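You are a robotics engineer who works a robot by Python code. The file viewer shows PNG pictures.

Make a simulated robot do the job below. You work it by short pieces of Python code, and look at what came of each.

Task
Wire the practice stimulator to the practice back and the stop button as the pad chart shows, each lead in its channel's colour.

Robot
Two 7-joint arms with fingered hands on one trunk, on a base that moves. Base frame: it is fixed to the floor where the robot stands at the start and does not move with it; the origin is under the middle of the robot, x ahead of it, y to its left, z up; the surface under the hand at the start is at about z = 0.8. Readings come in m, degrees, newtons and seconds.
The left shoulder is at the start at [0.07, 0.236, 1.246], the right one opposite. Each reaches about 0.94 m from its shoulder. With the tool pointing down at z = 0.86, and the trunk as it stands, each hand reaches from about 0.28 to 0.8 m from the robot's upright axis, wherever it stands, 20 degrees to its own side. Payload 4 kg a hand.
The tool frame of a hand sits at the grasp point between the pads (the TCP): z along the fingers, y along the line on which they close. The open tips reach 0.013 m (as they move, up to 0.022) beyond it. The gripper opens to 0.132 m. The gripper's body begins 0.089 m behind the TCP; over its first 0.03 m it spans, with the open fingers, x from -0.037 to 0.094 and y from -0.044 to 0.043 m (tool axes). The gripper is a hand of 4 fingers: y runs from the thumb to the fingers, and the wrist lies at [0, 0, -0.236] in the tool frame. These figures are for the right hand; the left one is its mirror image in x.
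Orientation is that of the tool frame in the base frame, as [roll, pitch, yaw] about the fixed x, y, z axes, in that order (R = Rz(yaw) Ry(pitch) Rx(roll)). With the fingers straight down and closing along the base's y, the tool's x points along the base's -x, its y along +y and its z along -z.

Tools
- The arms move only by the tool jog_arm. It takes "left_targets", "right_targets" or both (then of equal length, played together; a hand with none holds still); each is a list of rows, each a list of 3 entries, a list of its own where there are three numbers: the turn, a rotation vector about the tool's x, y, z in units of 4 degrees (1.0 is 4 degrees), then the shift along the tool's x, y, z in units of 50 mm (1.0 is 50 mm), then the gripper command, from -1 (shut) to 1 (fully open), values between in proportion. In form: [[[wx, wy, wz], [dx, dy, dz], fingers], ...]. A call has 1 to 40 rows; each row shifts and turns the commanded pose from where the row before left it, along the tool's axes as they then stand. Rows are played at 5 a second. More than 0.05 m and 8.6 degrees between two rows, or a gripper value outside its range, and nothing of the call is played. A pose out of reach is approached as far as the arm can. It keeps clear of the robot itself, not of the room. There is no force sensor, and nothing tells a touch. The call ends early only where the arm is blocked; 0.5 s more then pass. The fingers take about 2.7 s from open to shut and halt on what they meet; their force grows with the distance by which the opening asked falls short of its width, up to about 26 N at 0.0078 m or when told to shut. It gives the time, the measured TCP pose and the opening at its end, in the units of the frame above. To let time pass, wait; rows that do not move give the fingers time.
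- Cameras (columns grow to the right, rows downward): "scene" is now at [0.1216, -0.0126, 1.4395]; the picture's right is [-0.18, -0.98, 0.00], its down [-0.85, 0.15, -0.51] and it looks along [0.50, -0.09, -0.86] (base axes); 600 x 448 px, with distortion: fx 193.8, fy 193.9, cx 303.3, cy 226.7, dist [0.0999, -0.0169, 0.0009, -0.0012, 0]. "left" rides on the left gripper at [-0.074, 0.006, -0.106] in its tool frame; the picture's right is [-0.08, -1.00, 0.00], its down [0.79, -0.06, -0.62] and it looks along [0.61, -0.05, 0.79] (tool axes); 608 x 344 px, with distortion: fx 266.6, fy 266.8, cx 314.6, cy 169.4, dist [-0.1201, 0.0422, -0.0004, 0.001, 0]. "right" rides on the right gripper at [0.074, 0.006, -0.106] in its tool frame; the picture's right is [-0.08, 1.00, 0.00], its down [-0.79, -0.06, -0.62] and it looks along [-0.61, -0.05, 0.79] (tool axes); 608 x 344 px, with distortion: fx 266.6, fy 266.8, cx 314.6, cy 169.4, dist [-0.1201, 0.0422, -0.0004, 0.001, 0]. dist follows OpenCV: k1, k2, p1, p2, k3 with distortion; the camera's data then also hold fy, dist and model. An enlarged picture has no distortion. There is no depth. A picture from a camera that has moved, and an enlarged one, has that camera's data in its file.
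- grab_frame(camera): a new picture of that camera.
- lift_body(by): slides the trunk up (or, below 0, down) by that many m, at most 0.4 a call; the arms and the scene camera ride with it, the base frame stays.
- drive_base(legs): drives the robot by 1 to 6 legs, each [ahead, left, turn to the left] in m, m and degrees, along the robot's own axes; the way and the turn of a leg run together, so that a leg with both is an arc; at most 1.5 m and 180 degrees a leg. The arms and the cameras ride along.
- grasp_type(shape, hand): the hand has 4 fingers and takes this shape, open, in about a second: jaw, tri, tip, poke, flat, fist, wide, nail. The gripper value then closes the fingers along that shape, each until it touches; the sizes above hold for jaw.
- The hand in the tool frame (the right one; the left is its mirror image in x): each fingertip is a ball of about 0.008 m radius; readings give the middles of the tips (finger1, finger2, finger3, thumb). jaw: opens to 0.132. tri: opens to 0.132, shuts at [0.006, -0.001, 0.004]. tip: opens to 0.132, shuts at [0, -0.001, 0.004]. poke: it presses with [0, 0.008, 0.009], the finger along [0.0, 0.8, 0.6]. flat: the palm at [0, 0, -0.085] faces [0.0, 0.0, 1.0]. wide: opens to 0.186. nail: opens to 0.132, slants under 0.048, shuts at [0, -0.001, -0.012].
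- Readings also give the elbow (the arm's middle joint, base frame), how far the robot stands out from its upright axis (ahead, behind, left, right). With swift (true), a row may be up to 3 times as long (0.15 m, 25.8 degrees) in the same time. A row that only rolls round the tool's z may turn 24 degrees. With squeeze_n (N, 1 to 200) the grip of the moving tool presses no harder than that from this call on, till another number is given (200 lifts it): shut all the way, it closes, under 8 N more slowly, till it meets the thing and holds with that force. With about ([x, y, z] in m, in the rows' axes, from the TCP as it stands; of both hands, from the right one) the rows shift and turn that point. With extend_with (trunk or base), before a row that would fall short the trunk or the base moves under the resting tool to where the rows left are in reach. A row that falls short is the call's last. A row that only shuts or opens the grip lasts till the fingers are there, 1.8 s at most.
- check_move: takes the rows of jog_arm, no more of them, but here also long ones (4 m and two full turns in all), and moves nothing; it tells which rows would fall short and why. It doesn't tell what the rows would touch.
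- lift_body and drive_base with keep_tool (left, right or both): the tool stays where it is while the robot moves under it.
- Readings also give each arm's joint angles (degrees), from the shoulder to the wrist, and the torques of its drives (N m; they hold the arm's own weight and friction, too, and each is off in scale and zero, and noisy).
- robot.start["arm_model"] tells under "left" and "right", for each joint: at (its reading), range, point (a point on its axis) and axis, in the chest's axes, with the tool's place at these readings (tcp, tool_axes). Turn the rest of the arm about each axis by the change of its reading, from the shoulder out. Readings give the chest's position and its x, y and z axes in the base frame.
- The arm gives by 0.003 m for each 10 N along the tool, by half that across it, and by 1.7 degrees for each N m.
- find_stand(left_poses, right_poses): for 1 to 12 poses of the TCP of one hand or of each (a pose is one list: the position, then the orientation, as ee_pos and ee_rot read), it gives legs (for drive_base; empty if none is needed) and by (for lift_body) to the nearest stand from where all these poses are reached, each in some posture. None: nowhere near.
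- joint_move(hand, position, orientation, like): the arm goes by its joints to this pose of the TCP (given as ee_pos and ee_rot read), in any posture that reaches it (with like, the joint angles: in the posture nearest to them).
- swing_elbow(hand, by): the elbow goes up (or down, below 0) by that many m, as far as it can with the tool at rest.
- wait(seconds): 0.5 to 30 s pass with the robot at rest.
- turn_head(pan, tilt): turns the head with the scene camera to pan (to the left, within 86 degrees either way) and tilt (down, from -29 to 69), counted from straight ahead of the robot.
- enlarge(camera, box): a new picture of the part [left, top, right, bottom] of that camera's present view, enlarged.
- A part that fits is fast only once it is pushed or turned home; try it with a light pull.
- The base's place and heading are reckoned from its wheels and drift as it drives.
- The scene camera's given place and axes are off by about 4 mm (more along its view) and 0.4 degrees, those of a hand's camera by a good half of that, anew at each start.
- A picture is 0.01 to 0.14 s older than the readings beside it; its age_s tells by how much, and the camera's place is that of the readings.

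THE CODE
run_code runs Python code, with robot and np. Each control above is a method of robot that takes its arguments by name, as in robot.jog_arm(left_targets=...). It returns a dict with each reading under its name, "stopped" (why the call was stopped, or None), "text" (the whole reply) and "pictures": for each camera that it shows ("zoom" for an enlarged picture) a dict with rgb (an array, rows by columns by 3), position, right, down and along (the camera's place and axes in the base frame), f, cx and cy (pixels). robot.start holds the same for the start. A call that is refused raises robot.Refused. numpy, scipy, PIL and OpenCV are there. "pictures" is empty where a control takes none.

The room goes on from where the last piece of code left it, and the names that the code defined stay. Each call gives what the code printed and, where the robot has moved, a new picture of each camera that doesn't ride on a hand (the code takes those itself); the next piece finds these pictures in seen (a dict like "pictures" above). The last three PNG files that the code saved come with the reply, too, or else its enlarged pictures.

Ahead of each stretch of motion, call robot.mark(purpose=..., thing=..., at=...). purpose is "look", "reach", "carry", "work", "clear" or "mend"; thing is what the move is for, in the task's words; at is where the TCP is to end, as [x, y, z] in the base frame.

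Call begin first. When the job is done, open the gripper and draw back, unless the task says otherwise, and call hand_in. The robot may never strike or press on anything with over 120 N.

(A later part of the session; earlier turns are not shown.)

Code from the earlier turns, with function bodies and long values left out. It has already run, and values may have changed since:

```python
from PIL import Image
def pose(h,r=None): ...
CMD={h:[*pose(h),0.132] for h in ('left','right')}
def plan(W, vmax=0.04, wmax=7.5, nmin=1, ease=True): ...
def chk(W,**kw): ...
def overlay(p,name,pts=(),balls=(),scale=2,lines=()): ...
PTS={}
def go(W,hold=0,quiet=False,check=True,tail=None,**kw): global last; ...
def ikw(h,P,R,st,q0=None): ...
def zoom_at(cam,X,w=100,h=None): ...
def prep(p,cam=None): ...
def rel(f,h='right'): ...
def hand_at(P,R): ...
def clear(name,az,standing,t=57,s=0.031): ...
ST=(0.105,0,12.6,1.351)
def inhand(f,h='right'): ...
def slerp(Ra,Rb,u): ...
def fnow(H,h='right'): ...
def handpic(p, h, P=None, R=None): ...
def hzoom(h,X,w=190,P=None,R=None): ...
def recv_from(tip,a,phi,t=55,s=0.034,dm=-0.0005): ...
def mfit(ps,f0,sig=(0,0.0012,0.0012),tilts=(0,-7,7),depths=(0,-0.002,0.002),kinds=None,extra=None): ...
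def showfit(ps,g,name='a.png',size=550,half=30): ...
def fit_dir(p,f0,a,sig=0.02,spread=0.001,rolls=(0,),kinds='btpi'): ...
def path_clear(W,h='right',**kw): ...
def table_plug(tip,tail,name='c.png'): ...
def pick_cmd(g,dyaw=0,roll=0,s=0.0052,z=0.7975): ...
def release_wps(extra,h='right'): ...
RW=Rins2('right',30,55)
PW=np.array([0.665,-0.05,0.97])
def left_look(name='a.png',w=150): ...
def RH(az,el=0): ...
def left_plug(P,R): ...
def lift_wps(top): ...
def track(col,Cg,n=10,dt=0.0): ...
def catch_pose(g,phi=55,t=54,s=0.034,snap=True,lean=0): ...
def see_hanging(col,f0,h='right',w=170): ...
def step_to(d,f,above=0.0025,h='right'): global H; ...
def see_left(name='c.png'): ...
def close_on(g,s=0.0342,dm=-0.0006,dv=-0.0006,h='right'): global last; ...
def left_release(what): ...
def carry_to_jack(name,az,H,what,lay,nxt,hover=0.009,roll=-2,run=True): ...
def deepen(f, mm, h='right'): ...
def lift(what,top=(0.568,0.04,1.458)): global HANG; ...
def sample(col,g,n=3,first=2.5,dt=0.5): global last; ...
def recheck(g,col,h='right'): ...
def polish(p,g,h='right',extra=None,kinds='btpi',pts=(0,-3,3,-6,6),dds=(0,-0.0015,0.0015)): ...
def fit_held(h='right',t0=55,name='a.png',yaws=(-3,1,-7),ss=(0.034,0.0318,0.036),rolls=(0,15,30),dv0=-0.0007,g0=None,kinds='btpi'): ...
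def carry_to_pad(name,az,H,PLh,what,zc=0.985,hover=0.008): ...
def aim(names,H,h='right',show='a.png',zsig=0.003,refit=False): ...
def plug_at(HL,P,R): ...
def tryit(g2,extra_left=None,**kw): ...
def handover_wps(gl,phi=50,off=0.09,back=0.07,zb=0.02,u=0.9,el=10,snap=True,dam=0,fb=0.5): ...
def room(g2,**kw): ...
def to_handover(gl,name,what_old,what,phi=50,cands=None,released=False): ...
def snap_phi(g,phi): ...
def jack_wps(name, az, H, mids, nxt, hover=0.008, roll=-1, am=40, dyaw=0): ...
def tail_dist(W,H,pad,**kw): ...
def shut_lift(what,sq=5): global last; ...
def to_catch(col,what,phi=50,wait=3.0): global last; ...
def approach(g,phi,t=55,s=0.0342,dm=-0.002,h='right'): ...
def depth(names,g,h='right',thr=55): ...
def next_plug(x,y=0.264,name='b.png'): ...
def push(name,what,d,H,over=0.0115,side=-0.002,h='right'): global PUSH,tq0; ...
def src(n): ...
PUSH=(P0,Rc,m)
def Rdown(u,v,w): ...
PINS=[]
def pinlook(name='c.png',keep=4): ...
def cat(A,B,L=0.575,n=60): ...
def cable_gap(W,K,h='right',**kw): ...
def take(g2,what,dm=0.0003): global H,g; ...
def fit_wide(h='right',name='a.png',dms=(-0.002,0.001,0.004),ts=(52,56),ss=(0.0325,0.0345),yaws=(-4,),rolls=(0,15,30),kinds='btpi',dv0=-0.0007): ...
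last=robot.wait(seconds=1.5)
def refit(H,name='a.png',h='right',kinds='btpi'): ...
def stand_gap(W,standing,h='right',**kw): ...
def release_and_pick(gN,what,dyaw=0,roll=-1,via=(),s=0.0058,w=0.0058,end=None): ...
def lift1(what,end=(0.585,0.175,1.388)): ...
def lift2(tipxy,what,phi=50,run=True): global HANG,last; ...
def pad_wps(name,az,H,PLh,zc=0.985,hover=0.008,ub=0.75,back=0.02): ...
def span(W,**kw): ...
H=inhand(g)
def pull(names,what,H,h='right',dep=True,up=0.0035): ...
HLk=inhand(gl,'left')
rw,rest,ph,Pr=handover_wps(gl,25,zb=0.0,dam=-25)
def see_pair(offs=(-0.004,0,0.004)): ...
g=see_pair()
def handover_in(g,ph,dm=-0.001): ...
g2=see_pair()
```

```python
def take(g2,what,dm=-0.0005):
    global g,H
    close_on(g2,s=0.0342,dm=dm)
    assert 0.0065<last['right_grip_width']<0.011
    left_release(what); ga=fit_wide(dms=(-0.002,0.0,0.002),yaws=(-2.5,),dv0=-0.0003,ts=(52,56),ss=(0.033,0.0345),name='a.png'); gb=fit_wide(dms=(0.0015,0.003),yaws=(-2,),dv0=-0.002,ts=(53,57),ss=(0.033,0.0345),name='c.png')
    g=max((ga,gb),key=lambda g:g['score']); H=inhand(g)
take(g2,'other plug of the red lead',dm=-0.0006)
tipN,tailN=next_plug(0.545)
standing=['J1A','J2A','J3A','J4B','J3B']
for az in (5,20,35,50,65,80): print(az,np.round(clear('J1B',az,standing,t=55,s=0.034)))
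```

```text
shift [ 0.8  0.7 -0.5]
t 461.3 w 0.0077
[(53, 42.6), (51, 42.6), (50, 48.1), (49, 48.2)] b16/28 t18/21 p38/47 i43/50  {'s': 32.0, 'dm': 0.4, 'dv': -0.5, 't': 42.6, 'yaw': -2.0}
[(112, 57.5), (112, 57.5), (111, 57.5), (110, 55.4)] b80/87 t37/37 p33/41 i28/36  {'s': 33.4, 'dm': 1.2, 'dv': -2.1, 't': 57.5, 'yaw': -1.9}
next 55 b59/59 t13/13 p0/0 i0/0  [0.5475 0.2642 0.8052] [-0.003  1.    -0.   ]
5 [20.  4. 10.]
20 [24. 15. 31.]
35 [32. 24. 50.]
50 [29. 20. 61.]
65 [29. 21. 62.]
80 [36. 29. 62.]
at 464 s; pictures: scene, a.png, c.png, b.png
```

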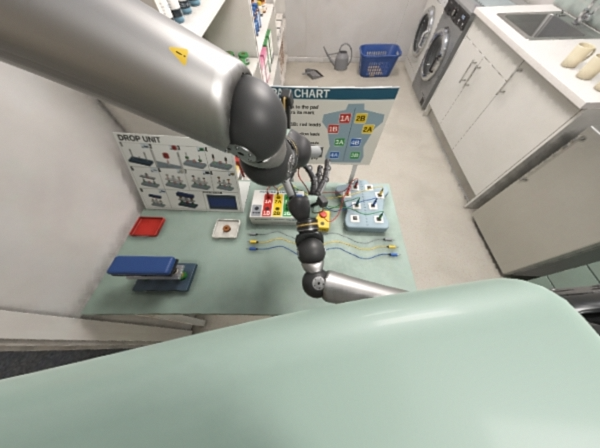

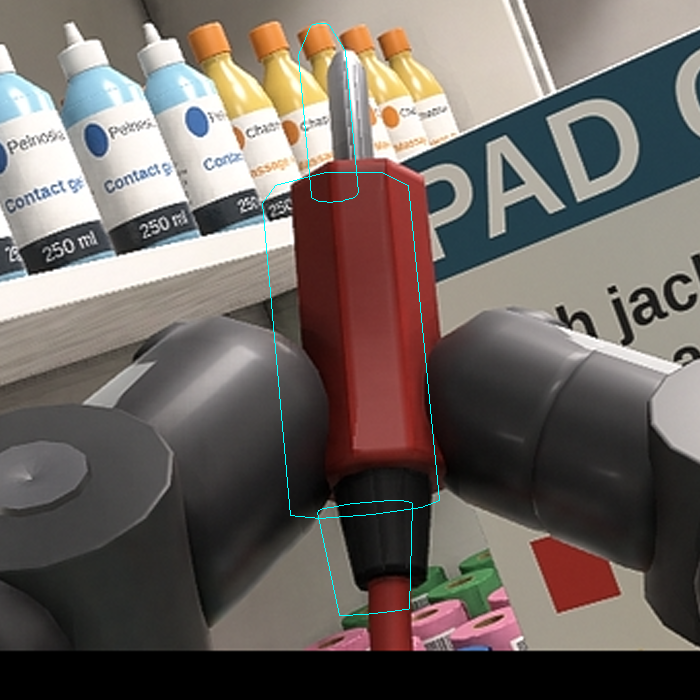

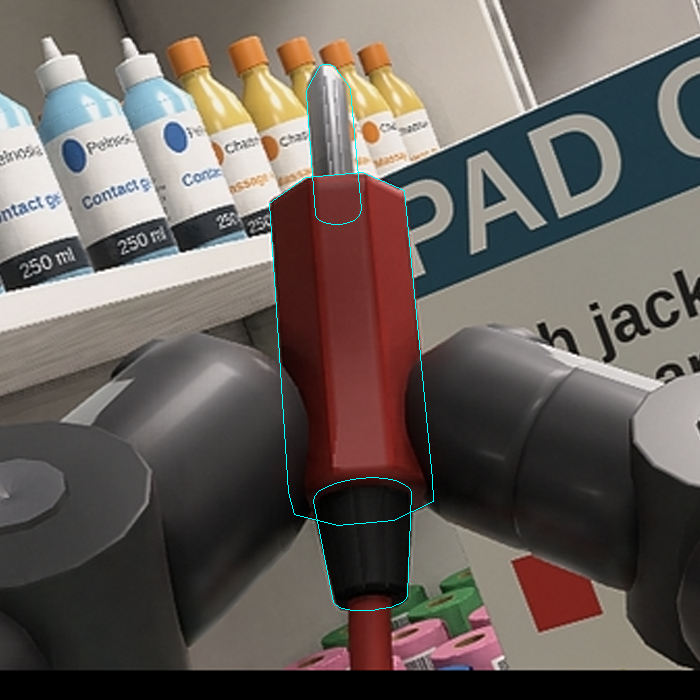

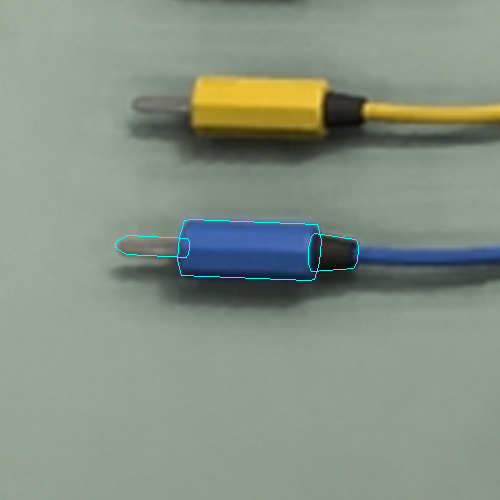

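```python
Pc=CMD['right'][0]
mids=[(Pc+[0.025,-0.025,-0.02],0.25),((0.74,0.0,1.13),1.0),((0.82,0.04,1.06),1.8),((0.845,0.12,1.005),2.0),((0.82,0.18,0.995),2.0),((0.755,0.188,0.98),2.0)]
W=jack_wps('J1B',65,H,mids,(tipN,tailN),dyaw=4)
Ph,Rh,wl=W['left'][-1]; PLW=Ph+[-0.06,0.03,0.09]
W['left']=W['left'][:2]+[(PLW+[0.01,-0.02,0.05],Rh,wl)]+[(PLW,Rh,wl)]*(len(W['right'])-3)
kw=dict(vmax=0.045,wmax=8.3)
path_clear(W,**kw); tail_dist(W,H,'P1B',**kw); r=chk(W,**kw); stand_gap(W,standing,**kw)
print(ikw('right',*W['right'][-1][:2],ST,q0=[89,25,-125,85,-20,2,40]))
```

```text
max x 0.862 min z 0.889 hands gap 37 rows 36
tail to tail max 0.393
36 rows: every row is in reach
left fingertips at the last pose, as now bent (base frame): [[0.389, 0.308, 0.933], [0.474, 0.292, 0.937], [0.389, 0.262, 0.936], [0.5, 0.294, 0.938]]
right fingertips at the last pose, as now bent (base frame): [[0.669, 0.253, 0.894], [0.715, 0.202, 0.903], [0.705, 0.27, 0.918], [0.724, 0.18, 0.904]]
gap to standing plugs and their cable bows [172, 165, 158, 148, 137, 127, 115, 94, 79, 69, 59, 33, 31, 47, 38, 27]
(array([ 74.0875,   9.4311, -99.1611,  77.5397, -50.9121, -36.7929,  45.3914]), np.float64(2.297863790418504e-13))
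at 464 s; pictures: scene
```

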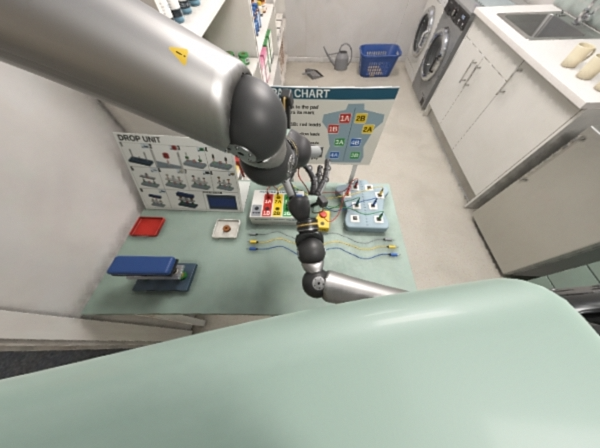

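```python
ps=prep(zoom_at('scene',np.array([0.78,0.32,0.9]),130)); overlay(ps,'a.png',pts=[np.array([0.78,y,z]) for y in (0.28,0.32,0.36) for z in (0.8,0.9,1.0)])
pl=handpic(robot.grab_frame(camera='left')['pictures']['left'],'left'); overlay(pl,'b.png',pts=[np.array([0.78,y,z]) for y in (0.28,0.32,0.36) for z in (0.8,0.9,1.0)])
pp,rr=plan(W,**kw)[1]['right']
for P,R in list(zip(pp,rr))[-12:]:
    X,r=hand_at(P,R); k=np.argmax(X[:,1]+r); print(P.round(3),X[k].round(3),round(r[k],3))
```

```text
[0.808 0.029 1.075] [0.786 0.103 1.149] 0.008
[0.816 0.036 1.066] [0.79  0.117 1.13 ] 0.008
[0.824 0.046 1.054] [0.796 0.133 1.107] 0.008
[0.836 0.073 1.031] [0.806 0.166 1.073] 0.008
[0.844 0.108 1.01 ] [0.813 0.205 1.04 ] 0.008
[0.84  0.145 1.001] [0.809 0.243 1.027] 0.008
[0.822 0.179 0.996] [0.791 0.277 1.021] 0.008
[0.789 0.185 0.989] [0.757 0.283 1.015] 0.008
[0.75  0.188 0.978] [0.719 0.286 1.004] 0.008
[0.721 0.19  0.95 ] [0.689 0.288 0.976] 0.008
[0.715 0.19  0.922] [0.684 0.288 0.948] 0.008
[0.714 0.19  0.906] [0.683 0.288 0.932] 0.008
at 464 s; pictures: a.png, b.png
```

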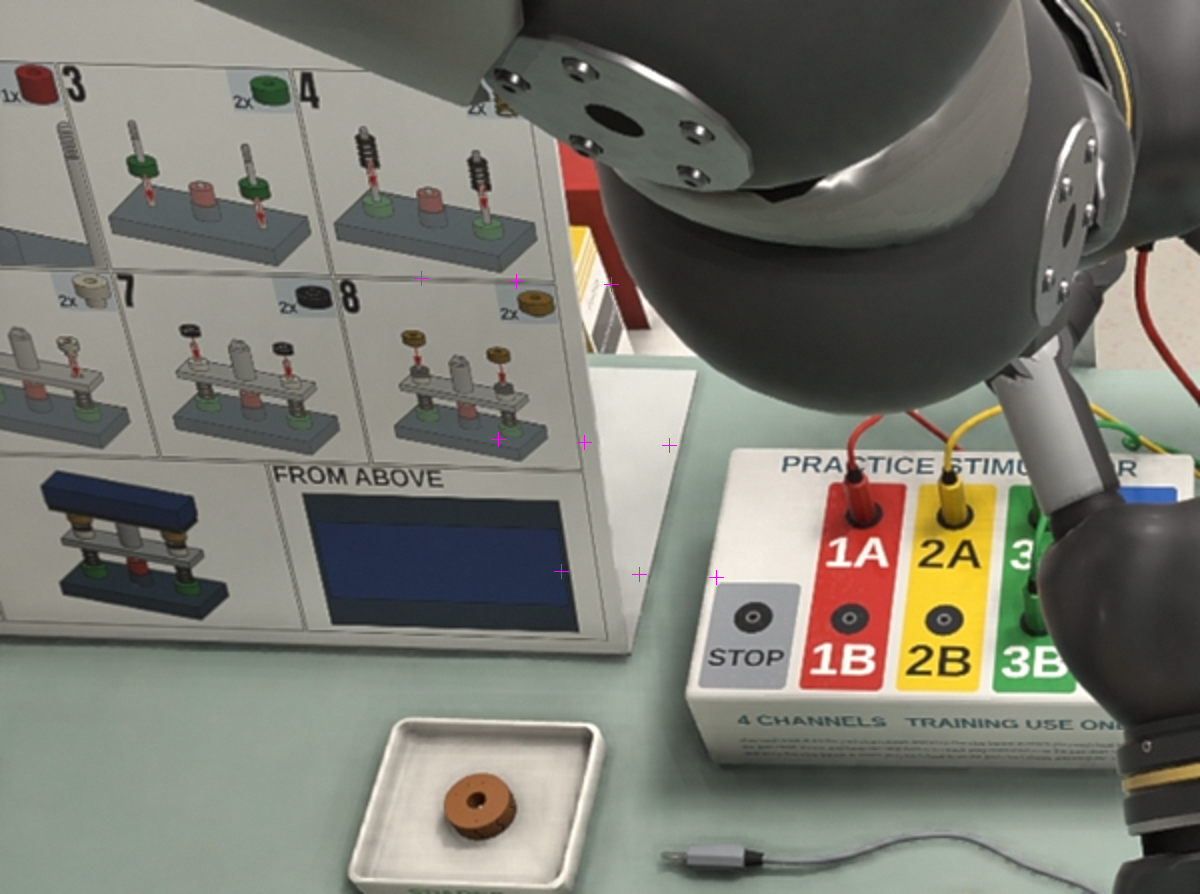

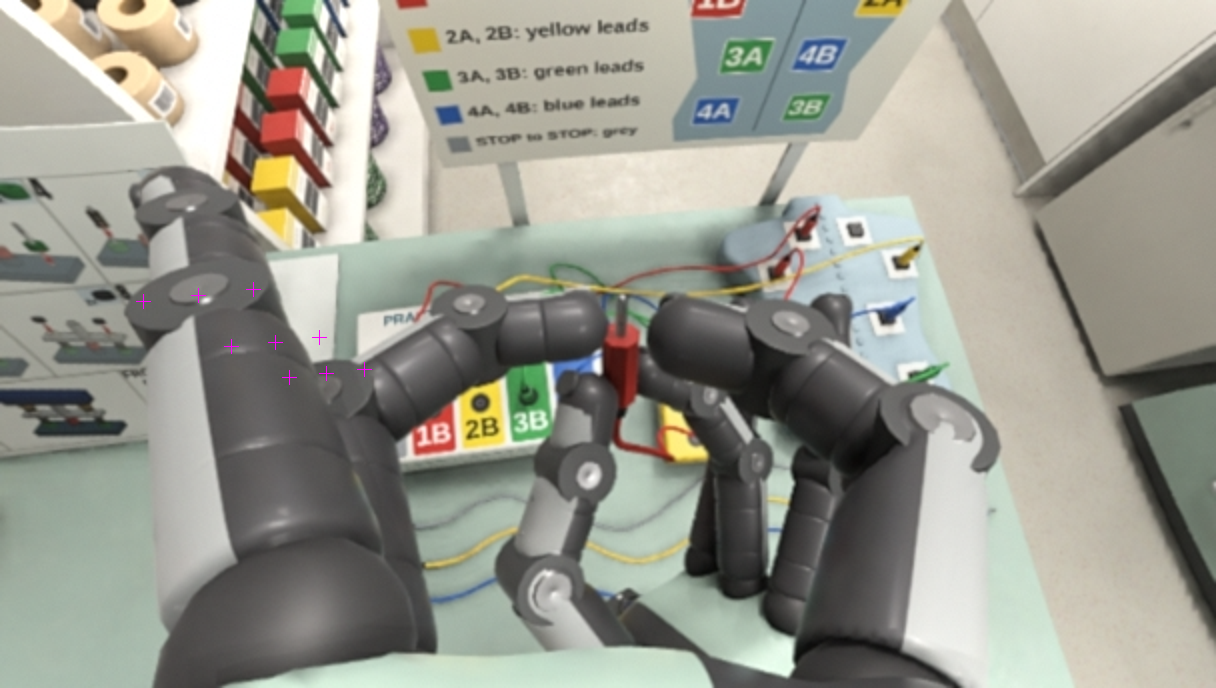

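```python
what='red plug to jack 1B'
robot.mark(purpose='carry',thing=what,at=W['right'][-1][0].tolist())
go(W,quiet=True,**kw); print(last['t'],last['right_joint angles'],last['right_grip_width'])
g=refit(H,name=None); H=inhand(g)
NB=['J1B','J2B','JSTOP']
Xj,d,f=aim(NB,H)
Image.fromarray(robot.grab_frame(camera='right')['pictures']['right']['rgb']).resize((1216,688),Image.LANCZOS).save('c.png')
```

```text
472.0 [90.0, 2.2, -124.6, 80.3, -40.9, -24.2, 65.9] 0.0077
101 b72/82 t34/34 p31/49 i14/29  {'s': 34.0, 'dm': 0.9, 'dv': -2.0, 't': 57.8, 'yaw': -2.8}
J1B 90 [-0.3 -0.2  0. ]; J2B 90 [-0.3 -0.5  0. ]; JSTOP 90 [-0.2  0.   0. ]; 
 offset mm [-0.9 -0.5  0.6] +- [0.2 0.1 0.2] yaw -0.06 rms 0.27
tip->ring mm [-4.1  1.3 -8.8] tilt 0.9
at 472 s; pictures: scene, b.png, a.png, c.png
```

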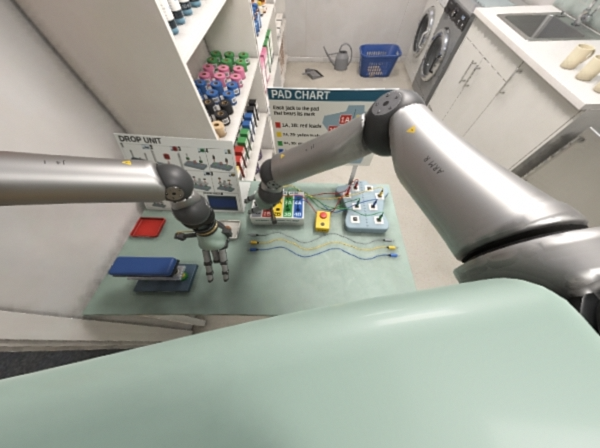

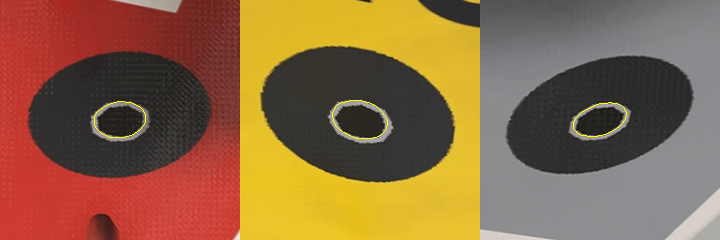

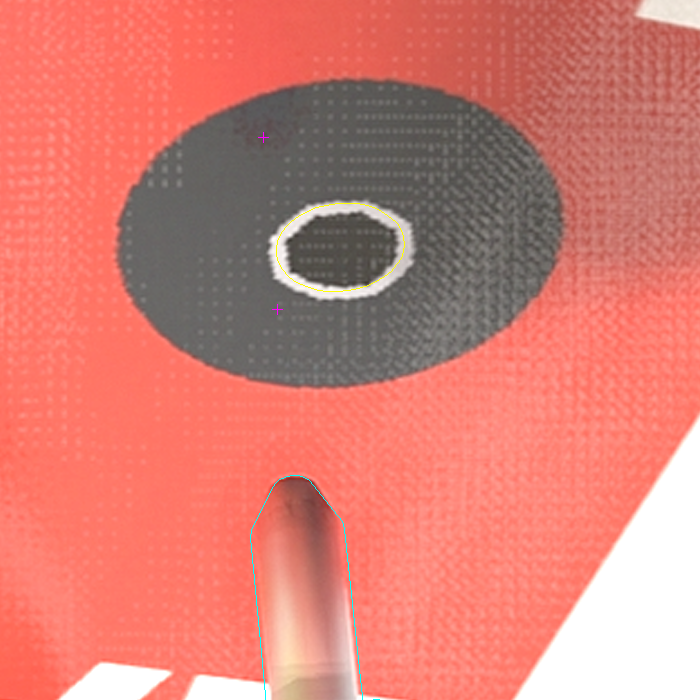

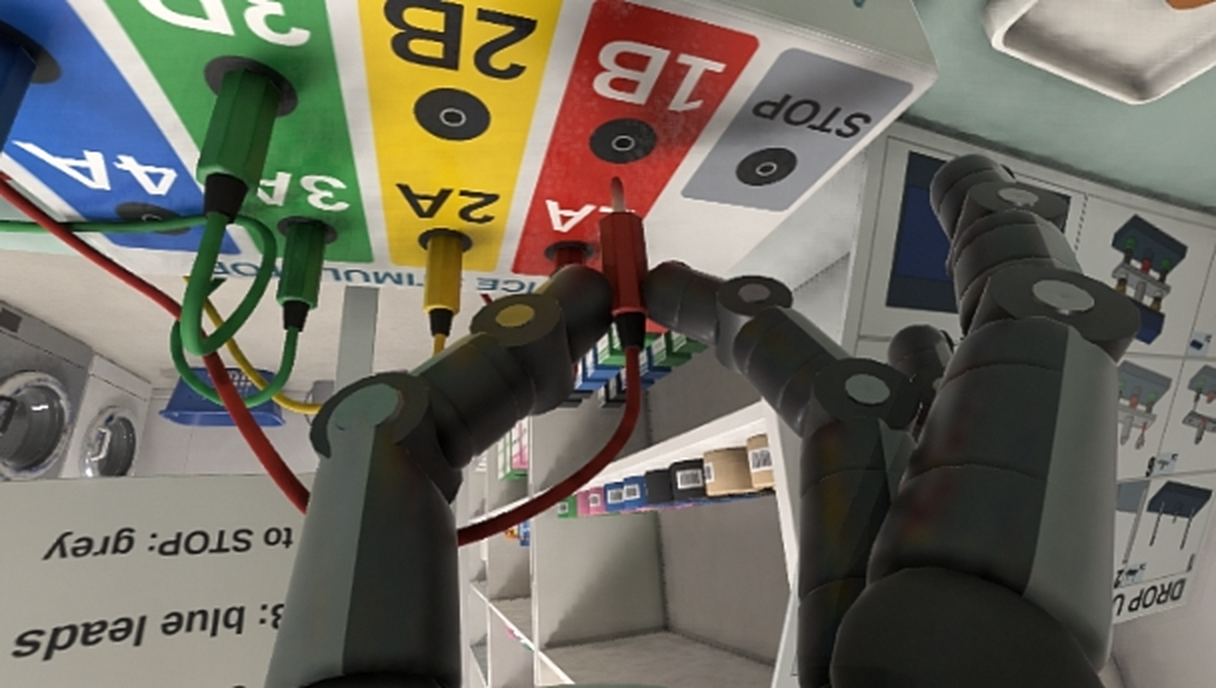

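```python
f=deepen(f,0.2); step_to(Xj-f['tip'],f,above=0.0025)
Xj,d,f=aim(NB,H)
```

```text
J1B 84 [-1.1 -0.8  0. ]; J2B 90 [-1.2 -0.4  0. ]; JSTOP 90 [-1.  -1.2  0. ]; 
 offset mm [-0.1 -0.4 -0.8] +- [0.2 0.1 0.2] yaw -0.05 rms 0.14
tip->ring mm [-0.5 -0.3 -2. ] tilt 0.9
at 473 s; pictures: scene, b.png, a.png
```

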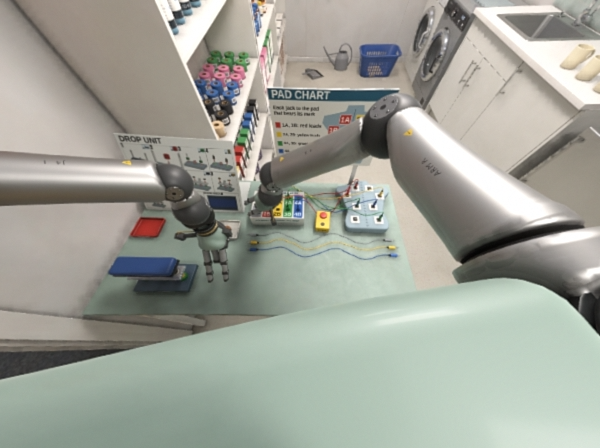

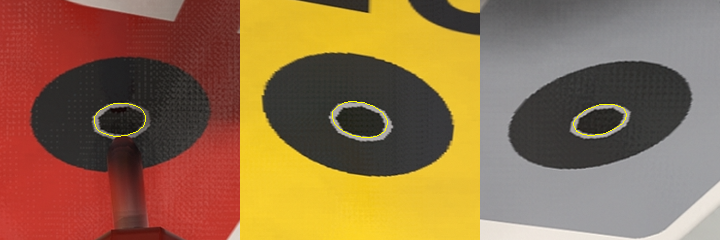

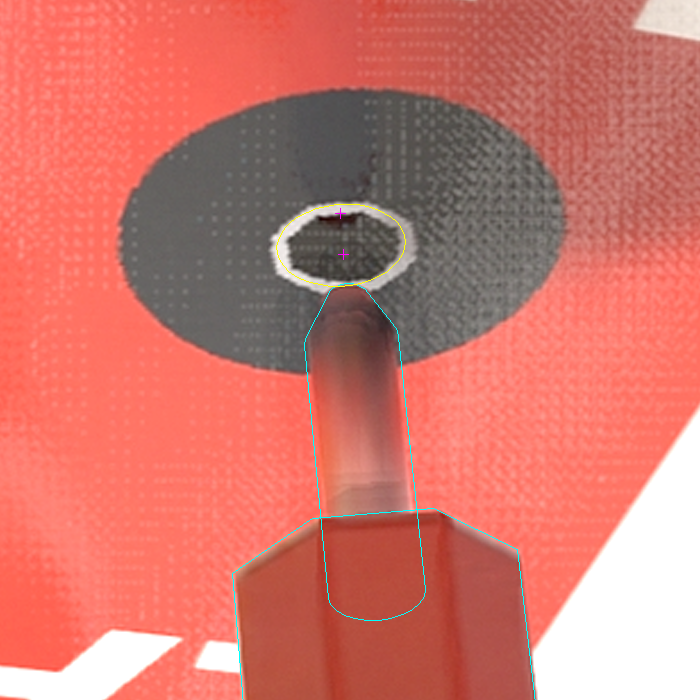

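```python
what='red plug in jack 1B'; d[:2]*=0.7
g=push('J1B',what,d,H,side=-0.002); depth(NB,g)
```

```text
t 474.9 err [ 5.6 -1.2 10. ] force [ -1.8   1.5 -18.6] w 0.0081
75 b65/73 t34/36 p0/0 i18/37  [ 0.052  0.016 -0.999] {'s': 32.2, 'dm': 1.3, 'dv': -2.3, 't': 59.6, 'yaw': -2.6}
gap under the body mm 0.3 rings 2 rms 0.39
at 475 s; pictures: scene, a.png, b.png
```

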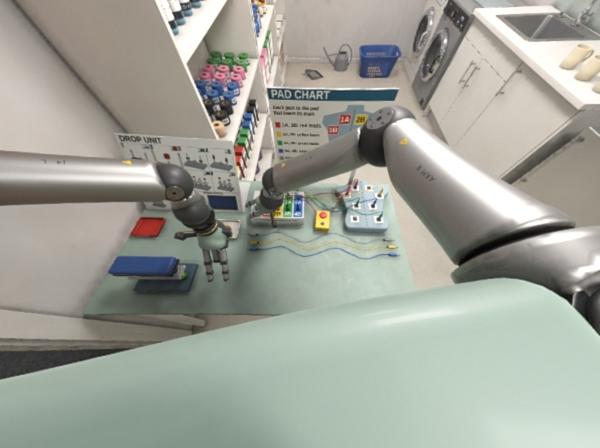

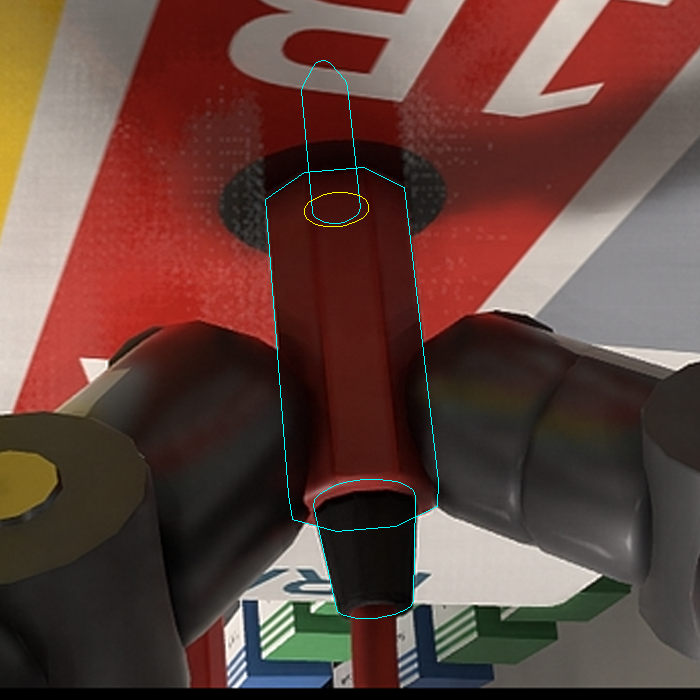

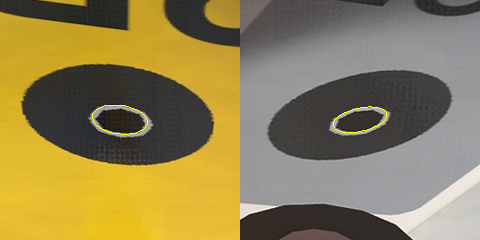

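```python
g=pull(NB,what,H,up=0.003)
Image.fromarray(robot.grab_frame(camera='right')['pictures']['right']['rgb']).resize((1216,688),Image.LANCZOS).save('c.png')
```

```text
t 475.7 err [ 3.1 -0.8 -2.7] force [-2.  -2.9  6.3] w 0.0074
80 b72/85 t36/36 p0/0 i13/36  [ 0.031  0.014 -0.999] {'s': 33.9, 'dm': 0.7, 'dv': -2.3, 't': 59.5, 'yaw': -2.1}
gap under the body mm 0.3 rings 2 rms 0.33
at 476 s; pictures: scene, a.png, b.png, c.png
```

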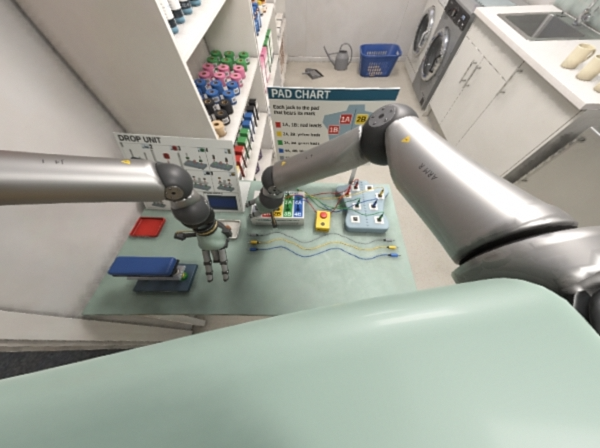

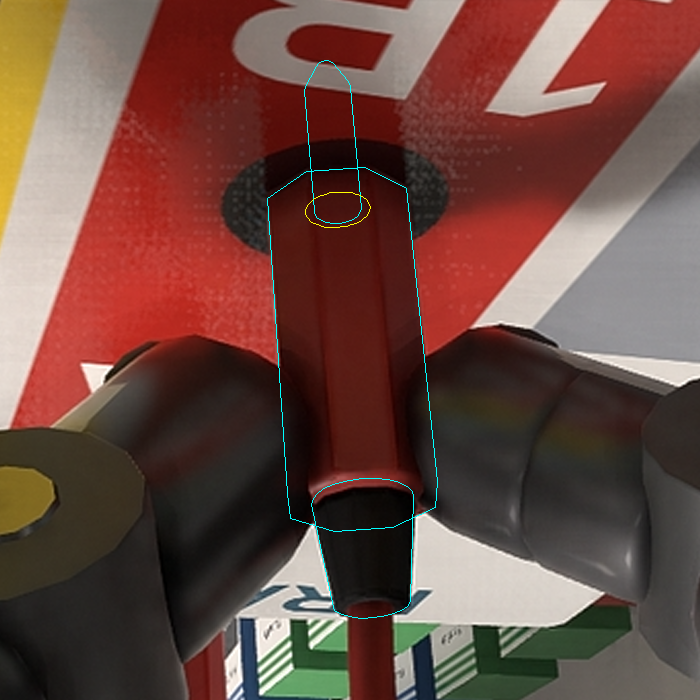

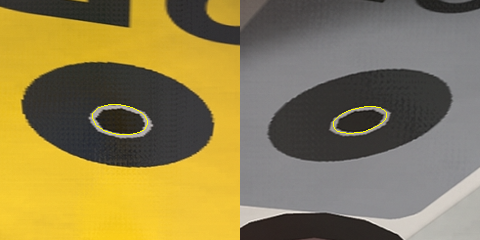

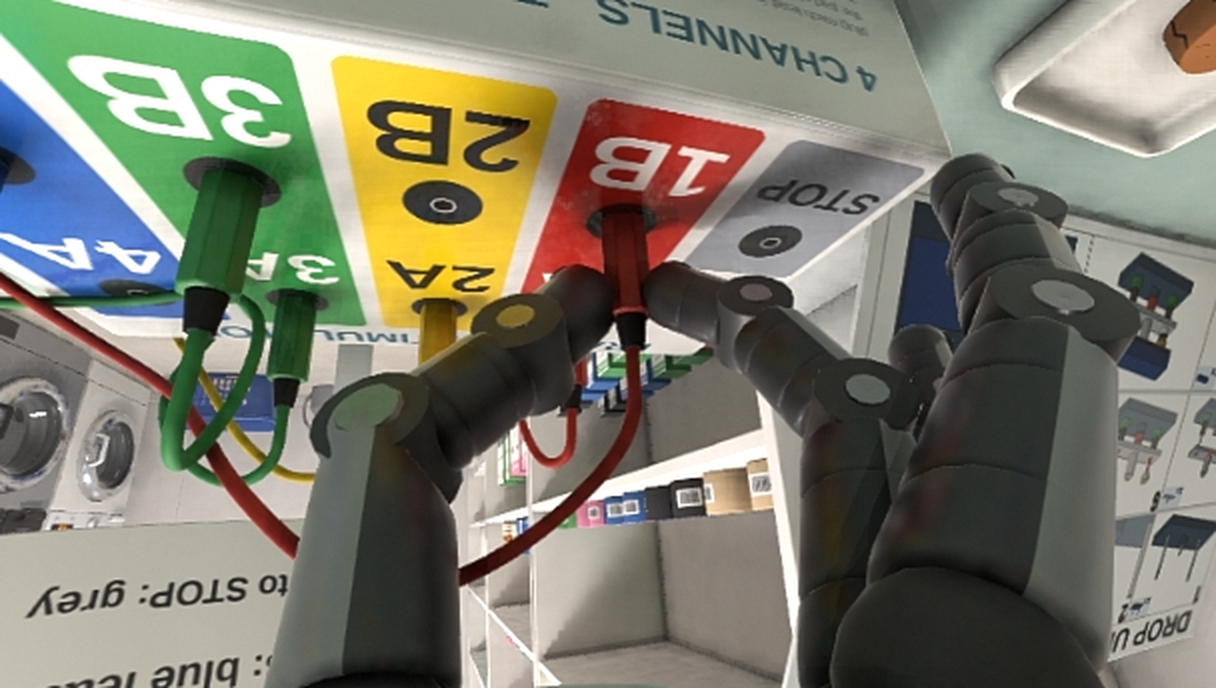

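```python
P0,Rc,m=PUSH; Pl,Rl,wl=CMD['left']
rw=release_wps([(np.array([0.645,0.13,0.955]),Rc,0.024),(np.array([0.635,0.04,0.97]),slerp(Rc,RW,0.6),0.024),(PW,RW,0.024)])
lw=[(Pl,Rl,0.0058)]*4+[(Ph+[-0.03,0.012,0.05],Rh,0.0058),(Ph,Rh,0.0058)]
W={'right':rw,'left':lw}; path_clear(W,vmax=0.03)
robot.mark(purpose='clear',thing=what,at=PW.tolist()); go(W,vmax=0.03,quiet=True)
gN=table_plug(tipN,tailN); print((inhand(gN,'left')['tip']*1000).round(1))
overlay(prep(zoom_at('scene',np.array([0.76,0.04,0.86]),130)),'b.png')
```

```text
max x 0.725 min z 0.868 hands gap 60 rows 14
table plug 84 b66/68 t19/19 p30/41 i5/21  tip [0.5482 0.2615 0.804 ] a [-0.01  1.   -0.01]
[ 0.4 -1.8 31.9]
at 480 s; pictures: scene, c.png, b.png
```

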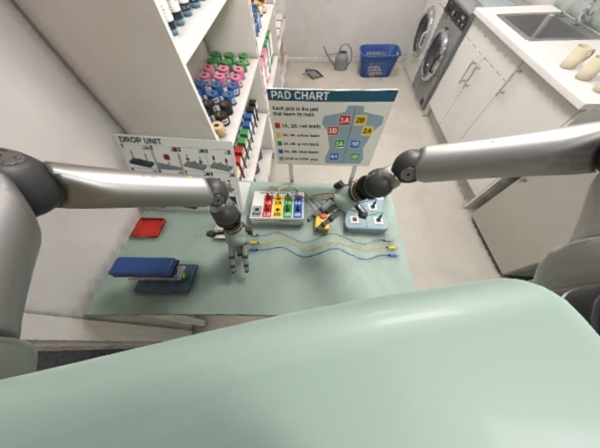

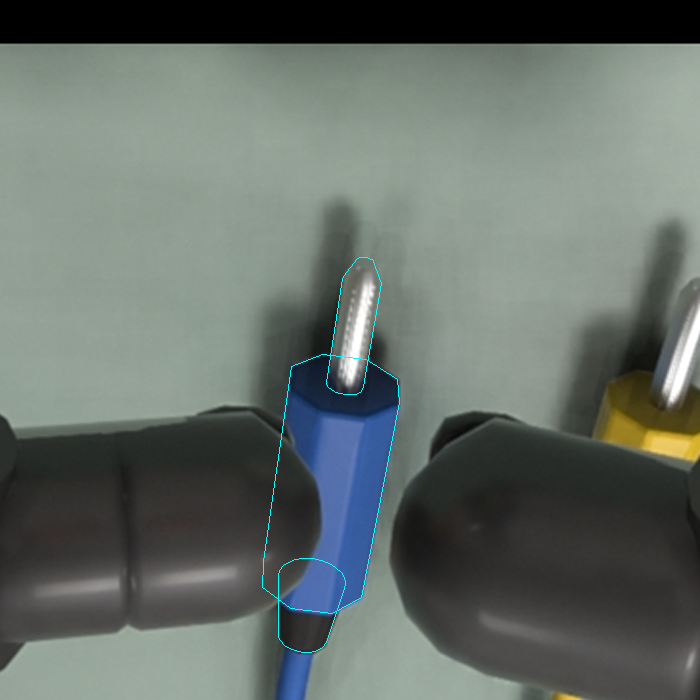

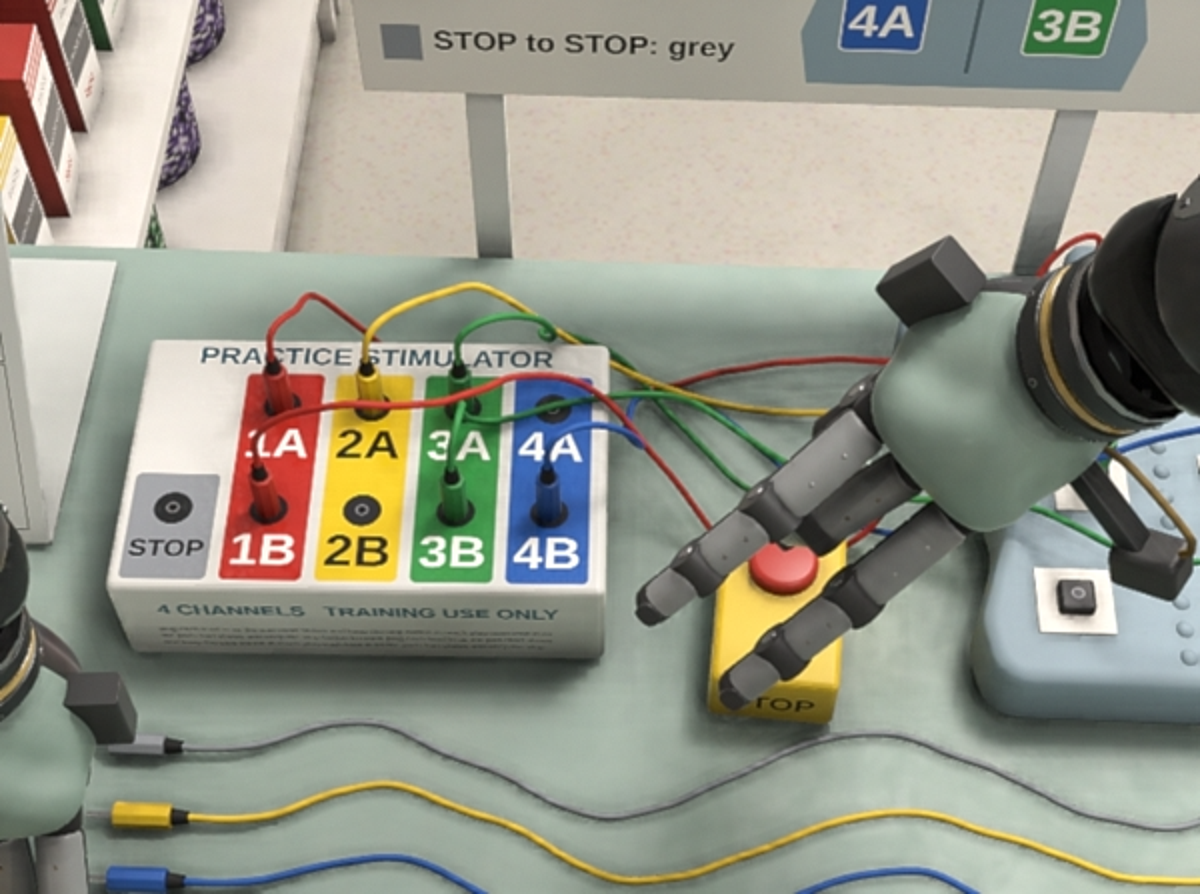

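```python
def nails_down(gN,what,dyaw=4,s=0.0058,roll=-1):
    Pk,Rk=pick_cmd(gN,dyaw=dyaw,roll=roll,s=s); w=CMD['left'][2]
    robot.mark(purpose='reach',thing=what,at=Pk.tolist())
    go({'left':[(np.r_[Pk[:2],0.822],Rk,w),(Pk,Rk,w)]},vmax=0.014,quiet=True); left_look(); PINS.clear(); pinlook()
what='blue lead for 4A'; col='blue'
nails_down(gN,what)
```

```text
left tips [[-0.3, 11.0, -10.1], [-0.1, -12.1, -13.5]]
at 481 s; pictures: scene, a.png, c.png
```

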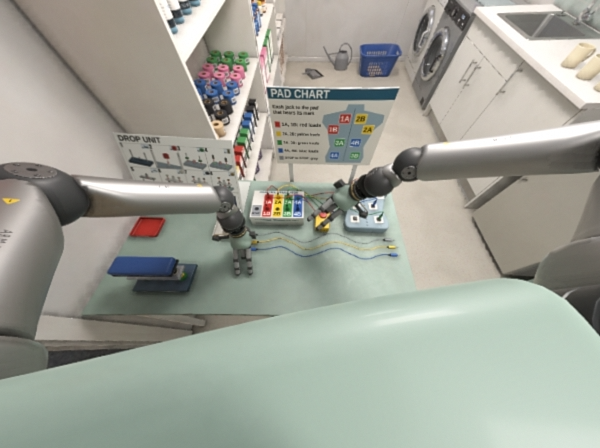

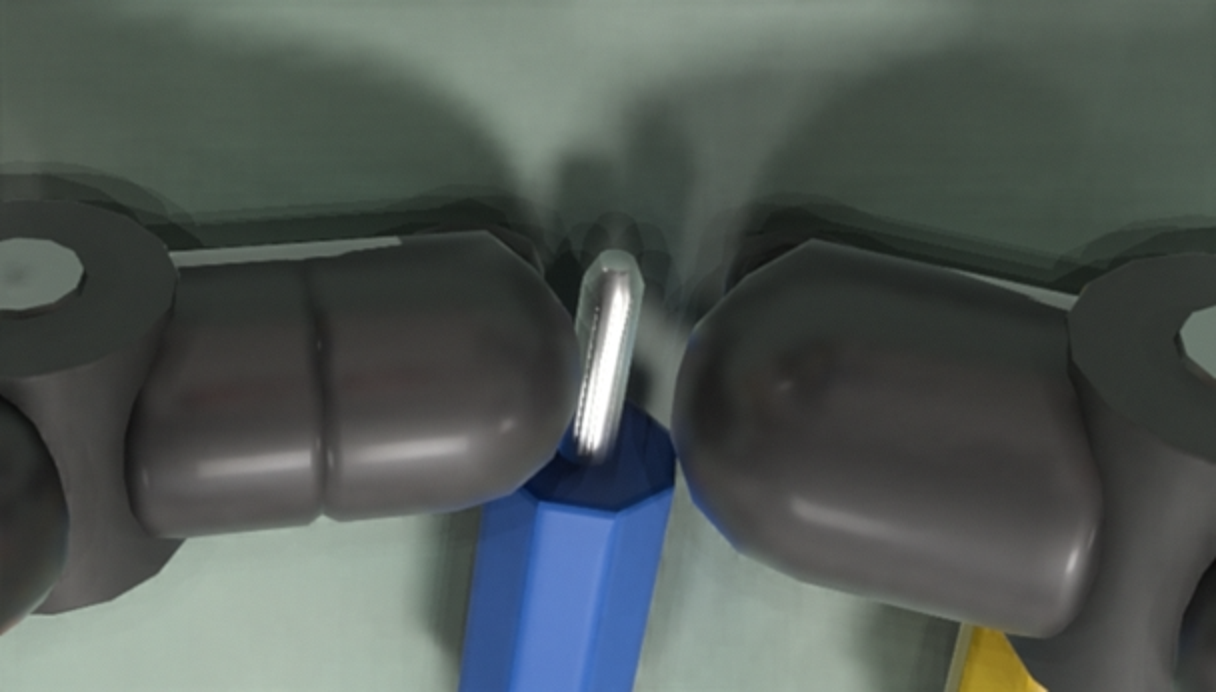

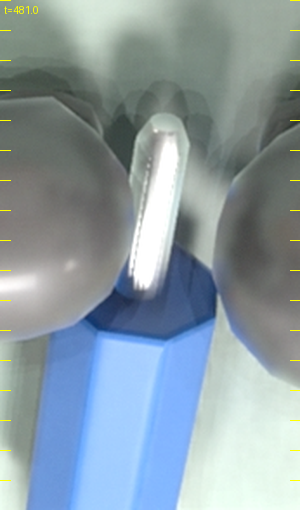

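```python
shut_lift(what); pinlook()
```

```text
left tips [[0.4, 6.0, -10.4], [-0.1, -8.6, -13.3]]
at 484 s; pictures: scene, a.png, c.png
```

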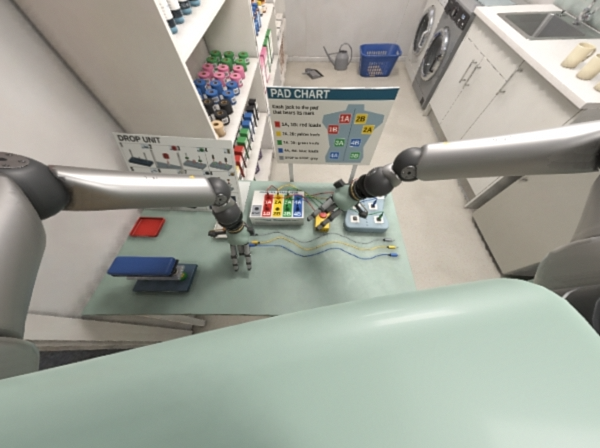

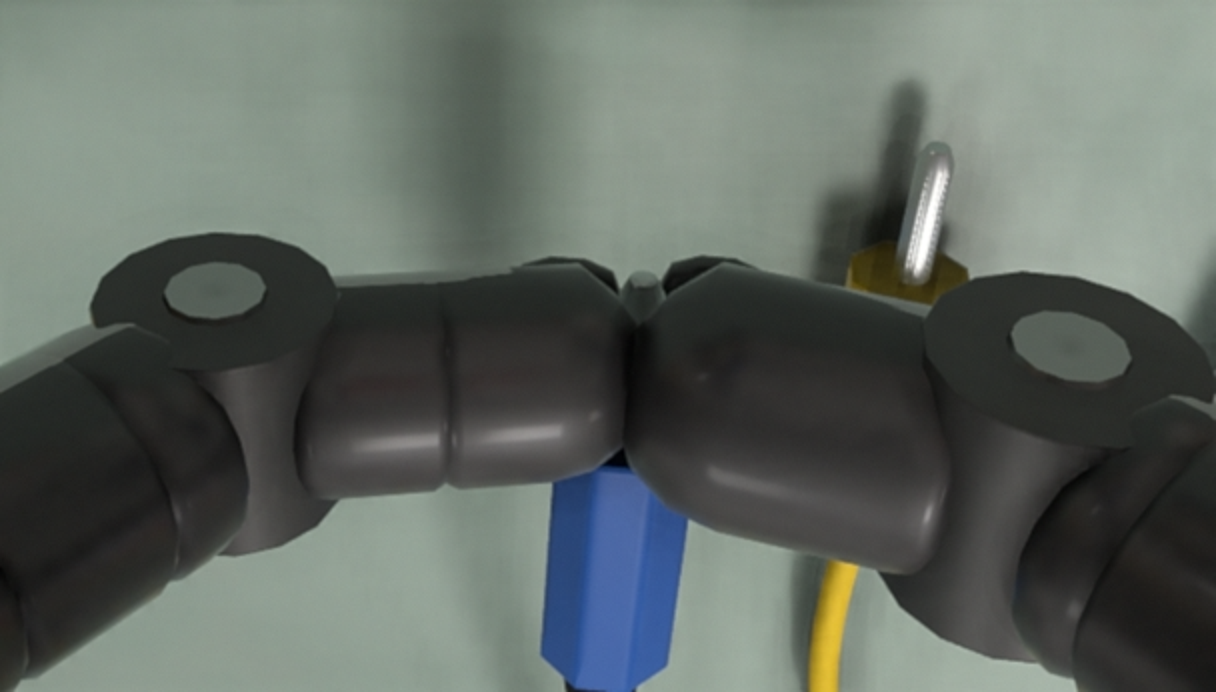

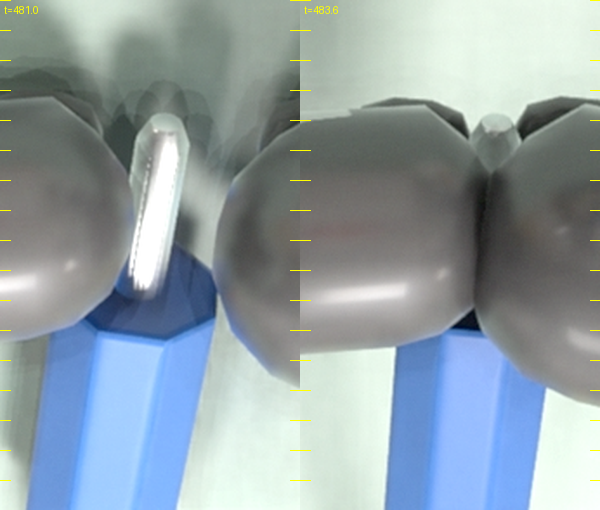

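```python
ps=lift1(what)
overlay(hzoom('left',PTS['J4A'],102),'b.png',pts=[PTS['J4A']])
```

```text
t 488.6 [148.6, 41.9, -102.9, 136.2, -62.2, -7.4, -101.0]
left tips [[0.4, 6.0, -10.4], [-0.1, -8.6, -13.3]]
at 490 s; pictures: scene, c.png, a.png, b.png
```

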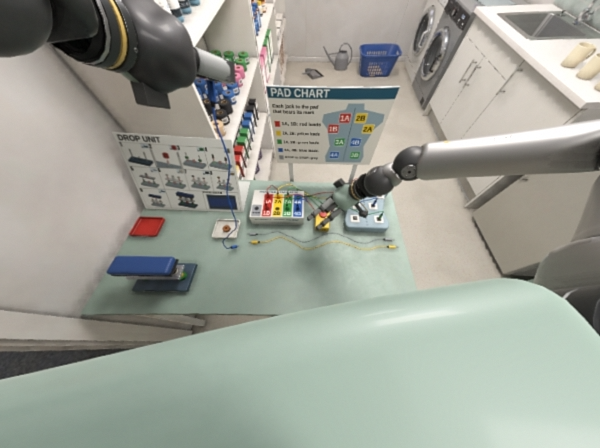

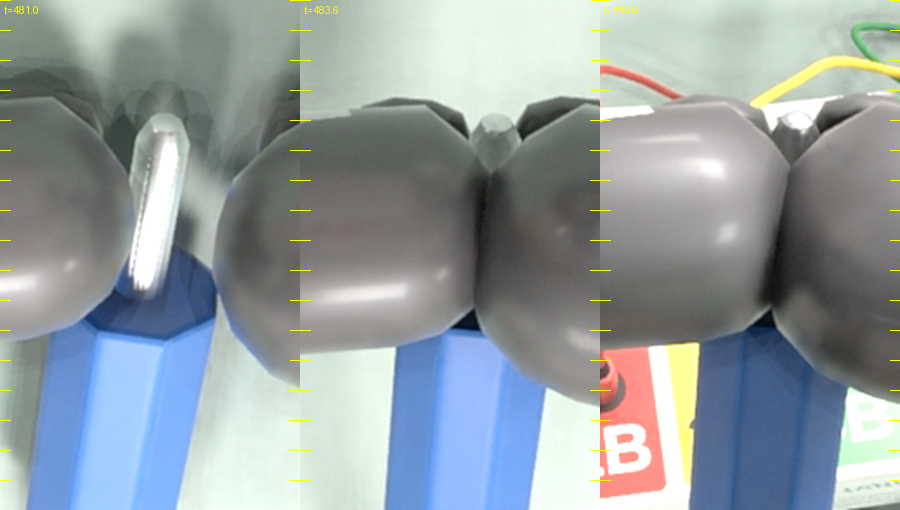

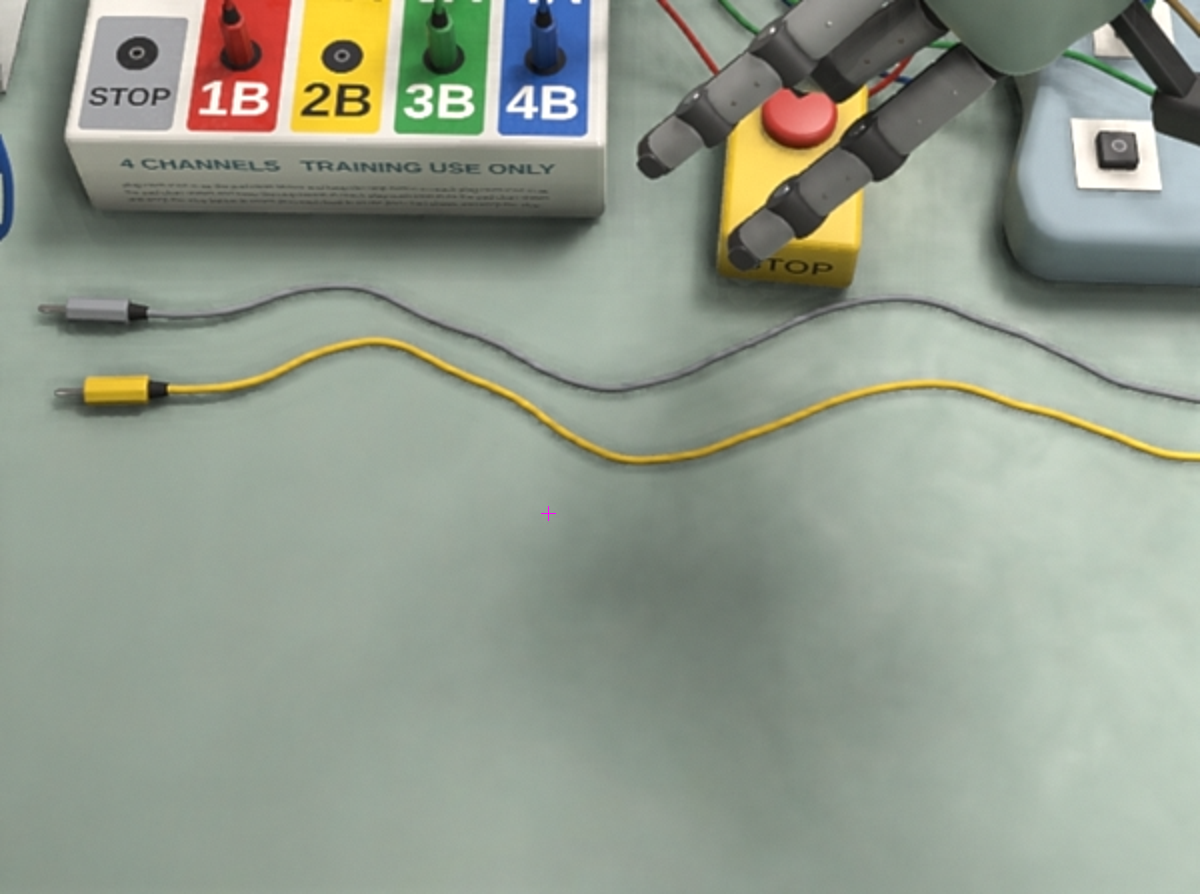

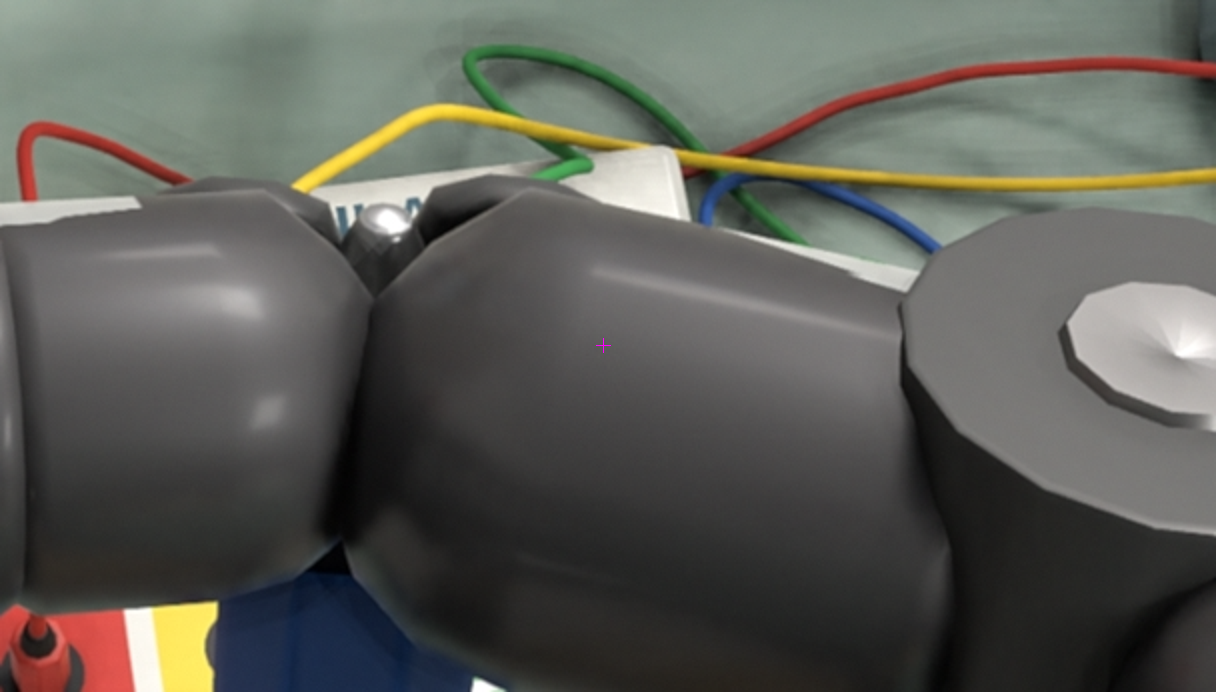

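```python
ps=prep(zoom_at('scene',np.array([0.58,0.28,0.82]),110)); overlay(ps,'a.png',pts=[np.array([x,y,0.806]) for x in (0.5,0.55,0.6) for y in (0.25,0.3,0.35)])
overlay(hzoom('left',np.array([0.57,0.29,0.82]),150),'b.png')
```

```text
at 491 s; pictures: a.png, b.png
```

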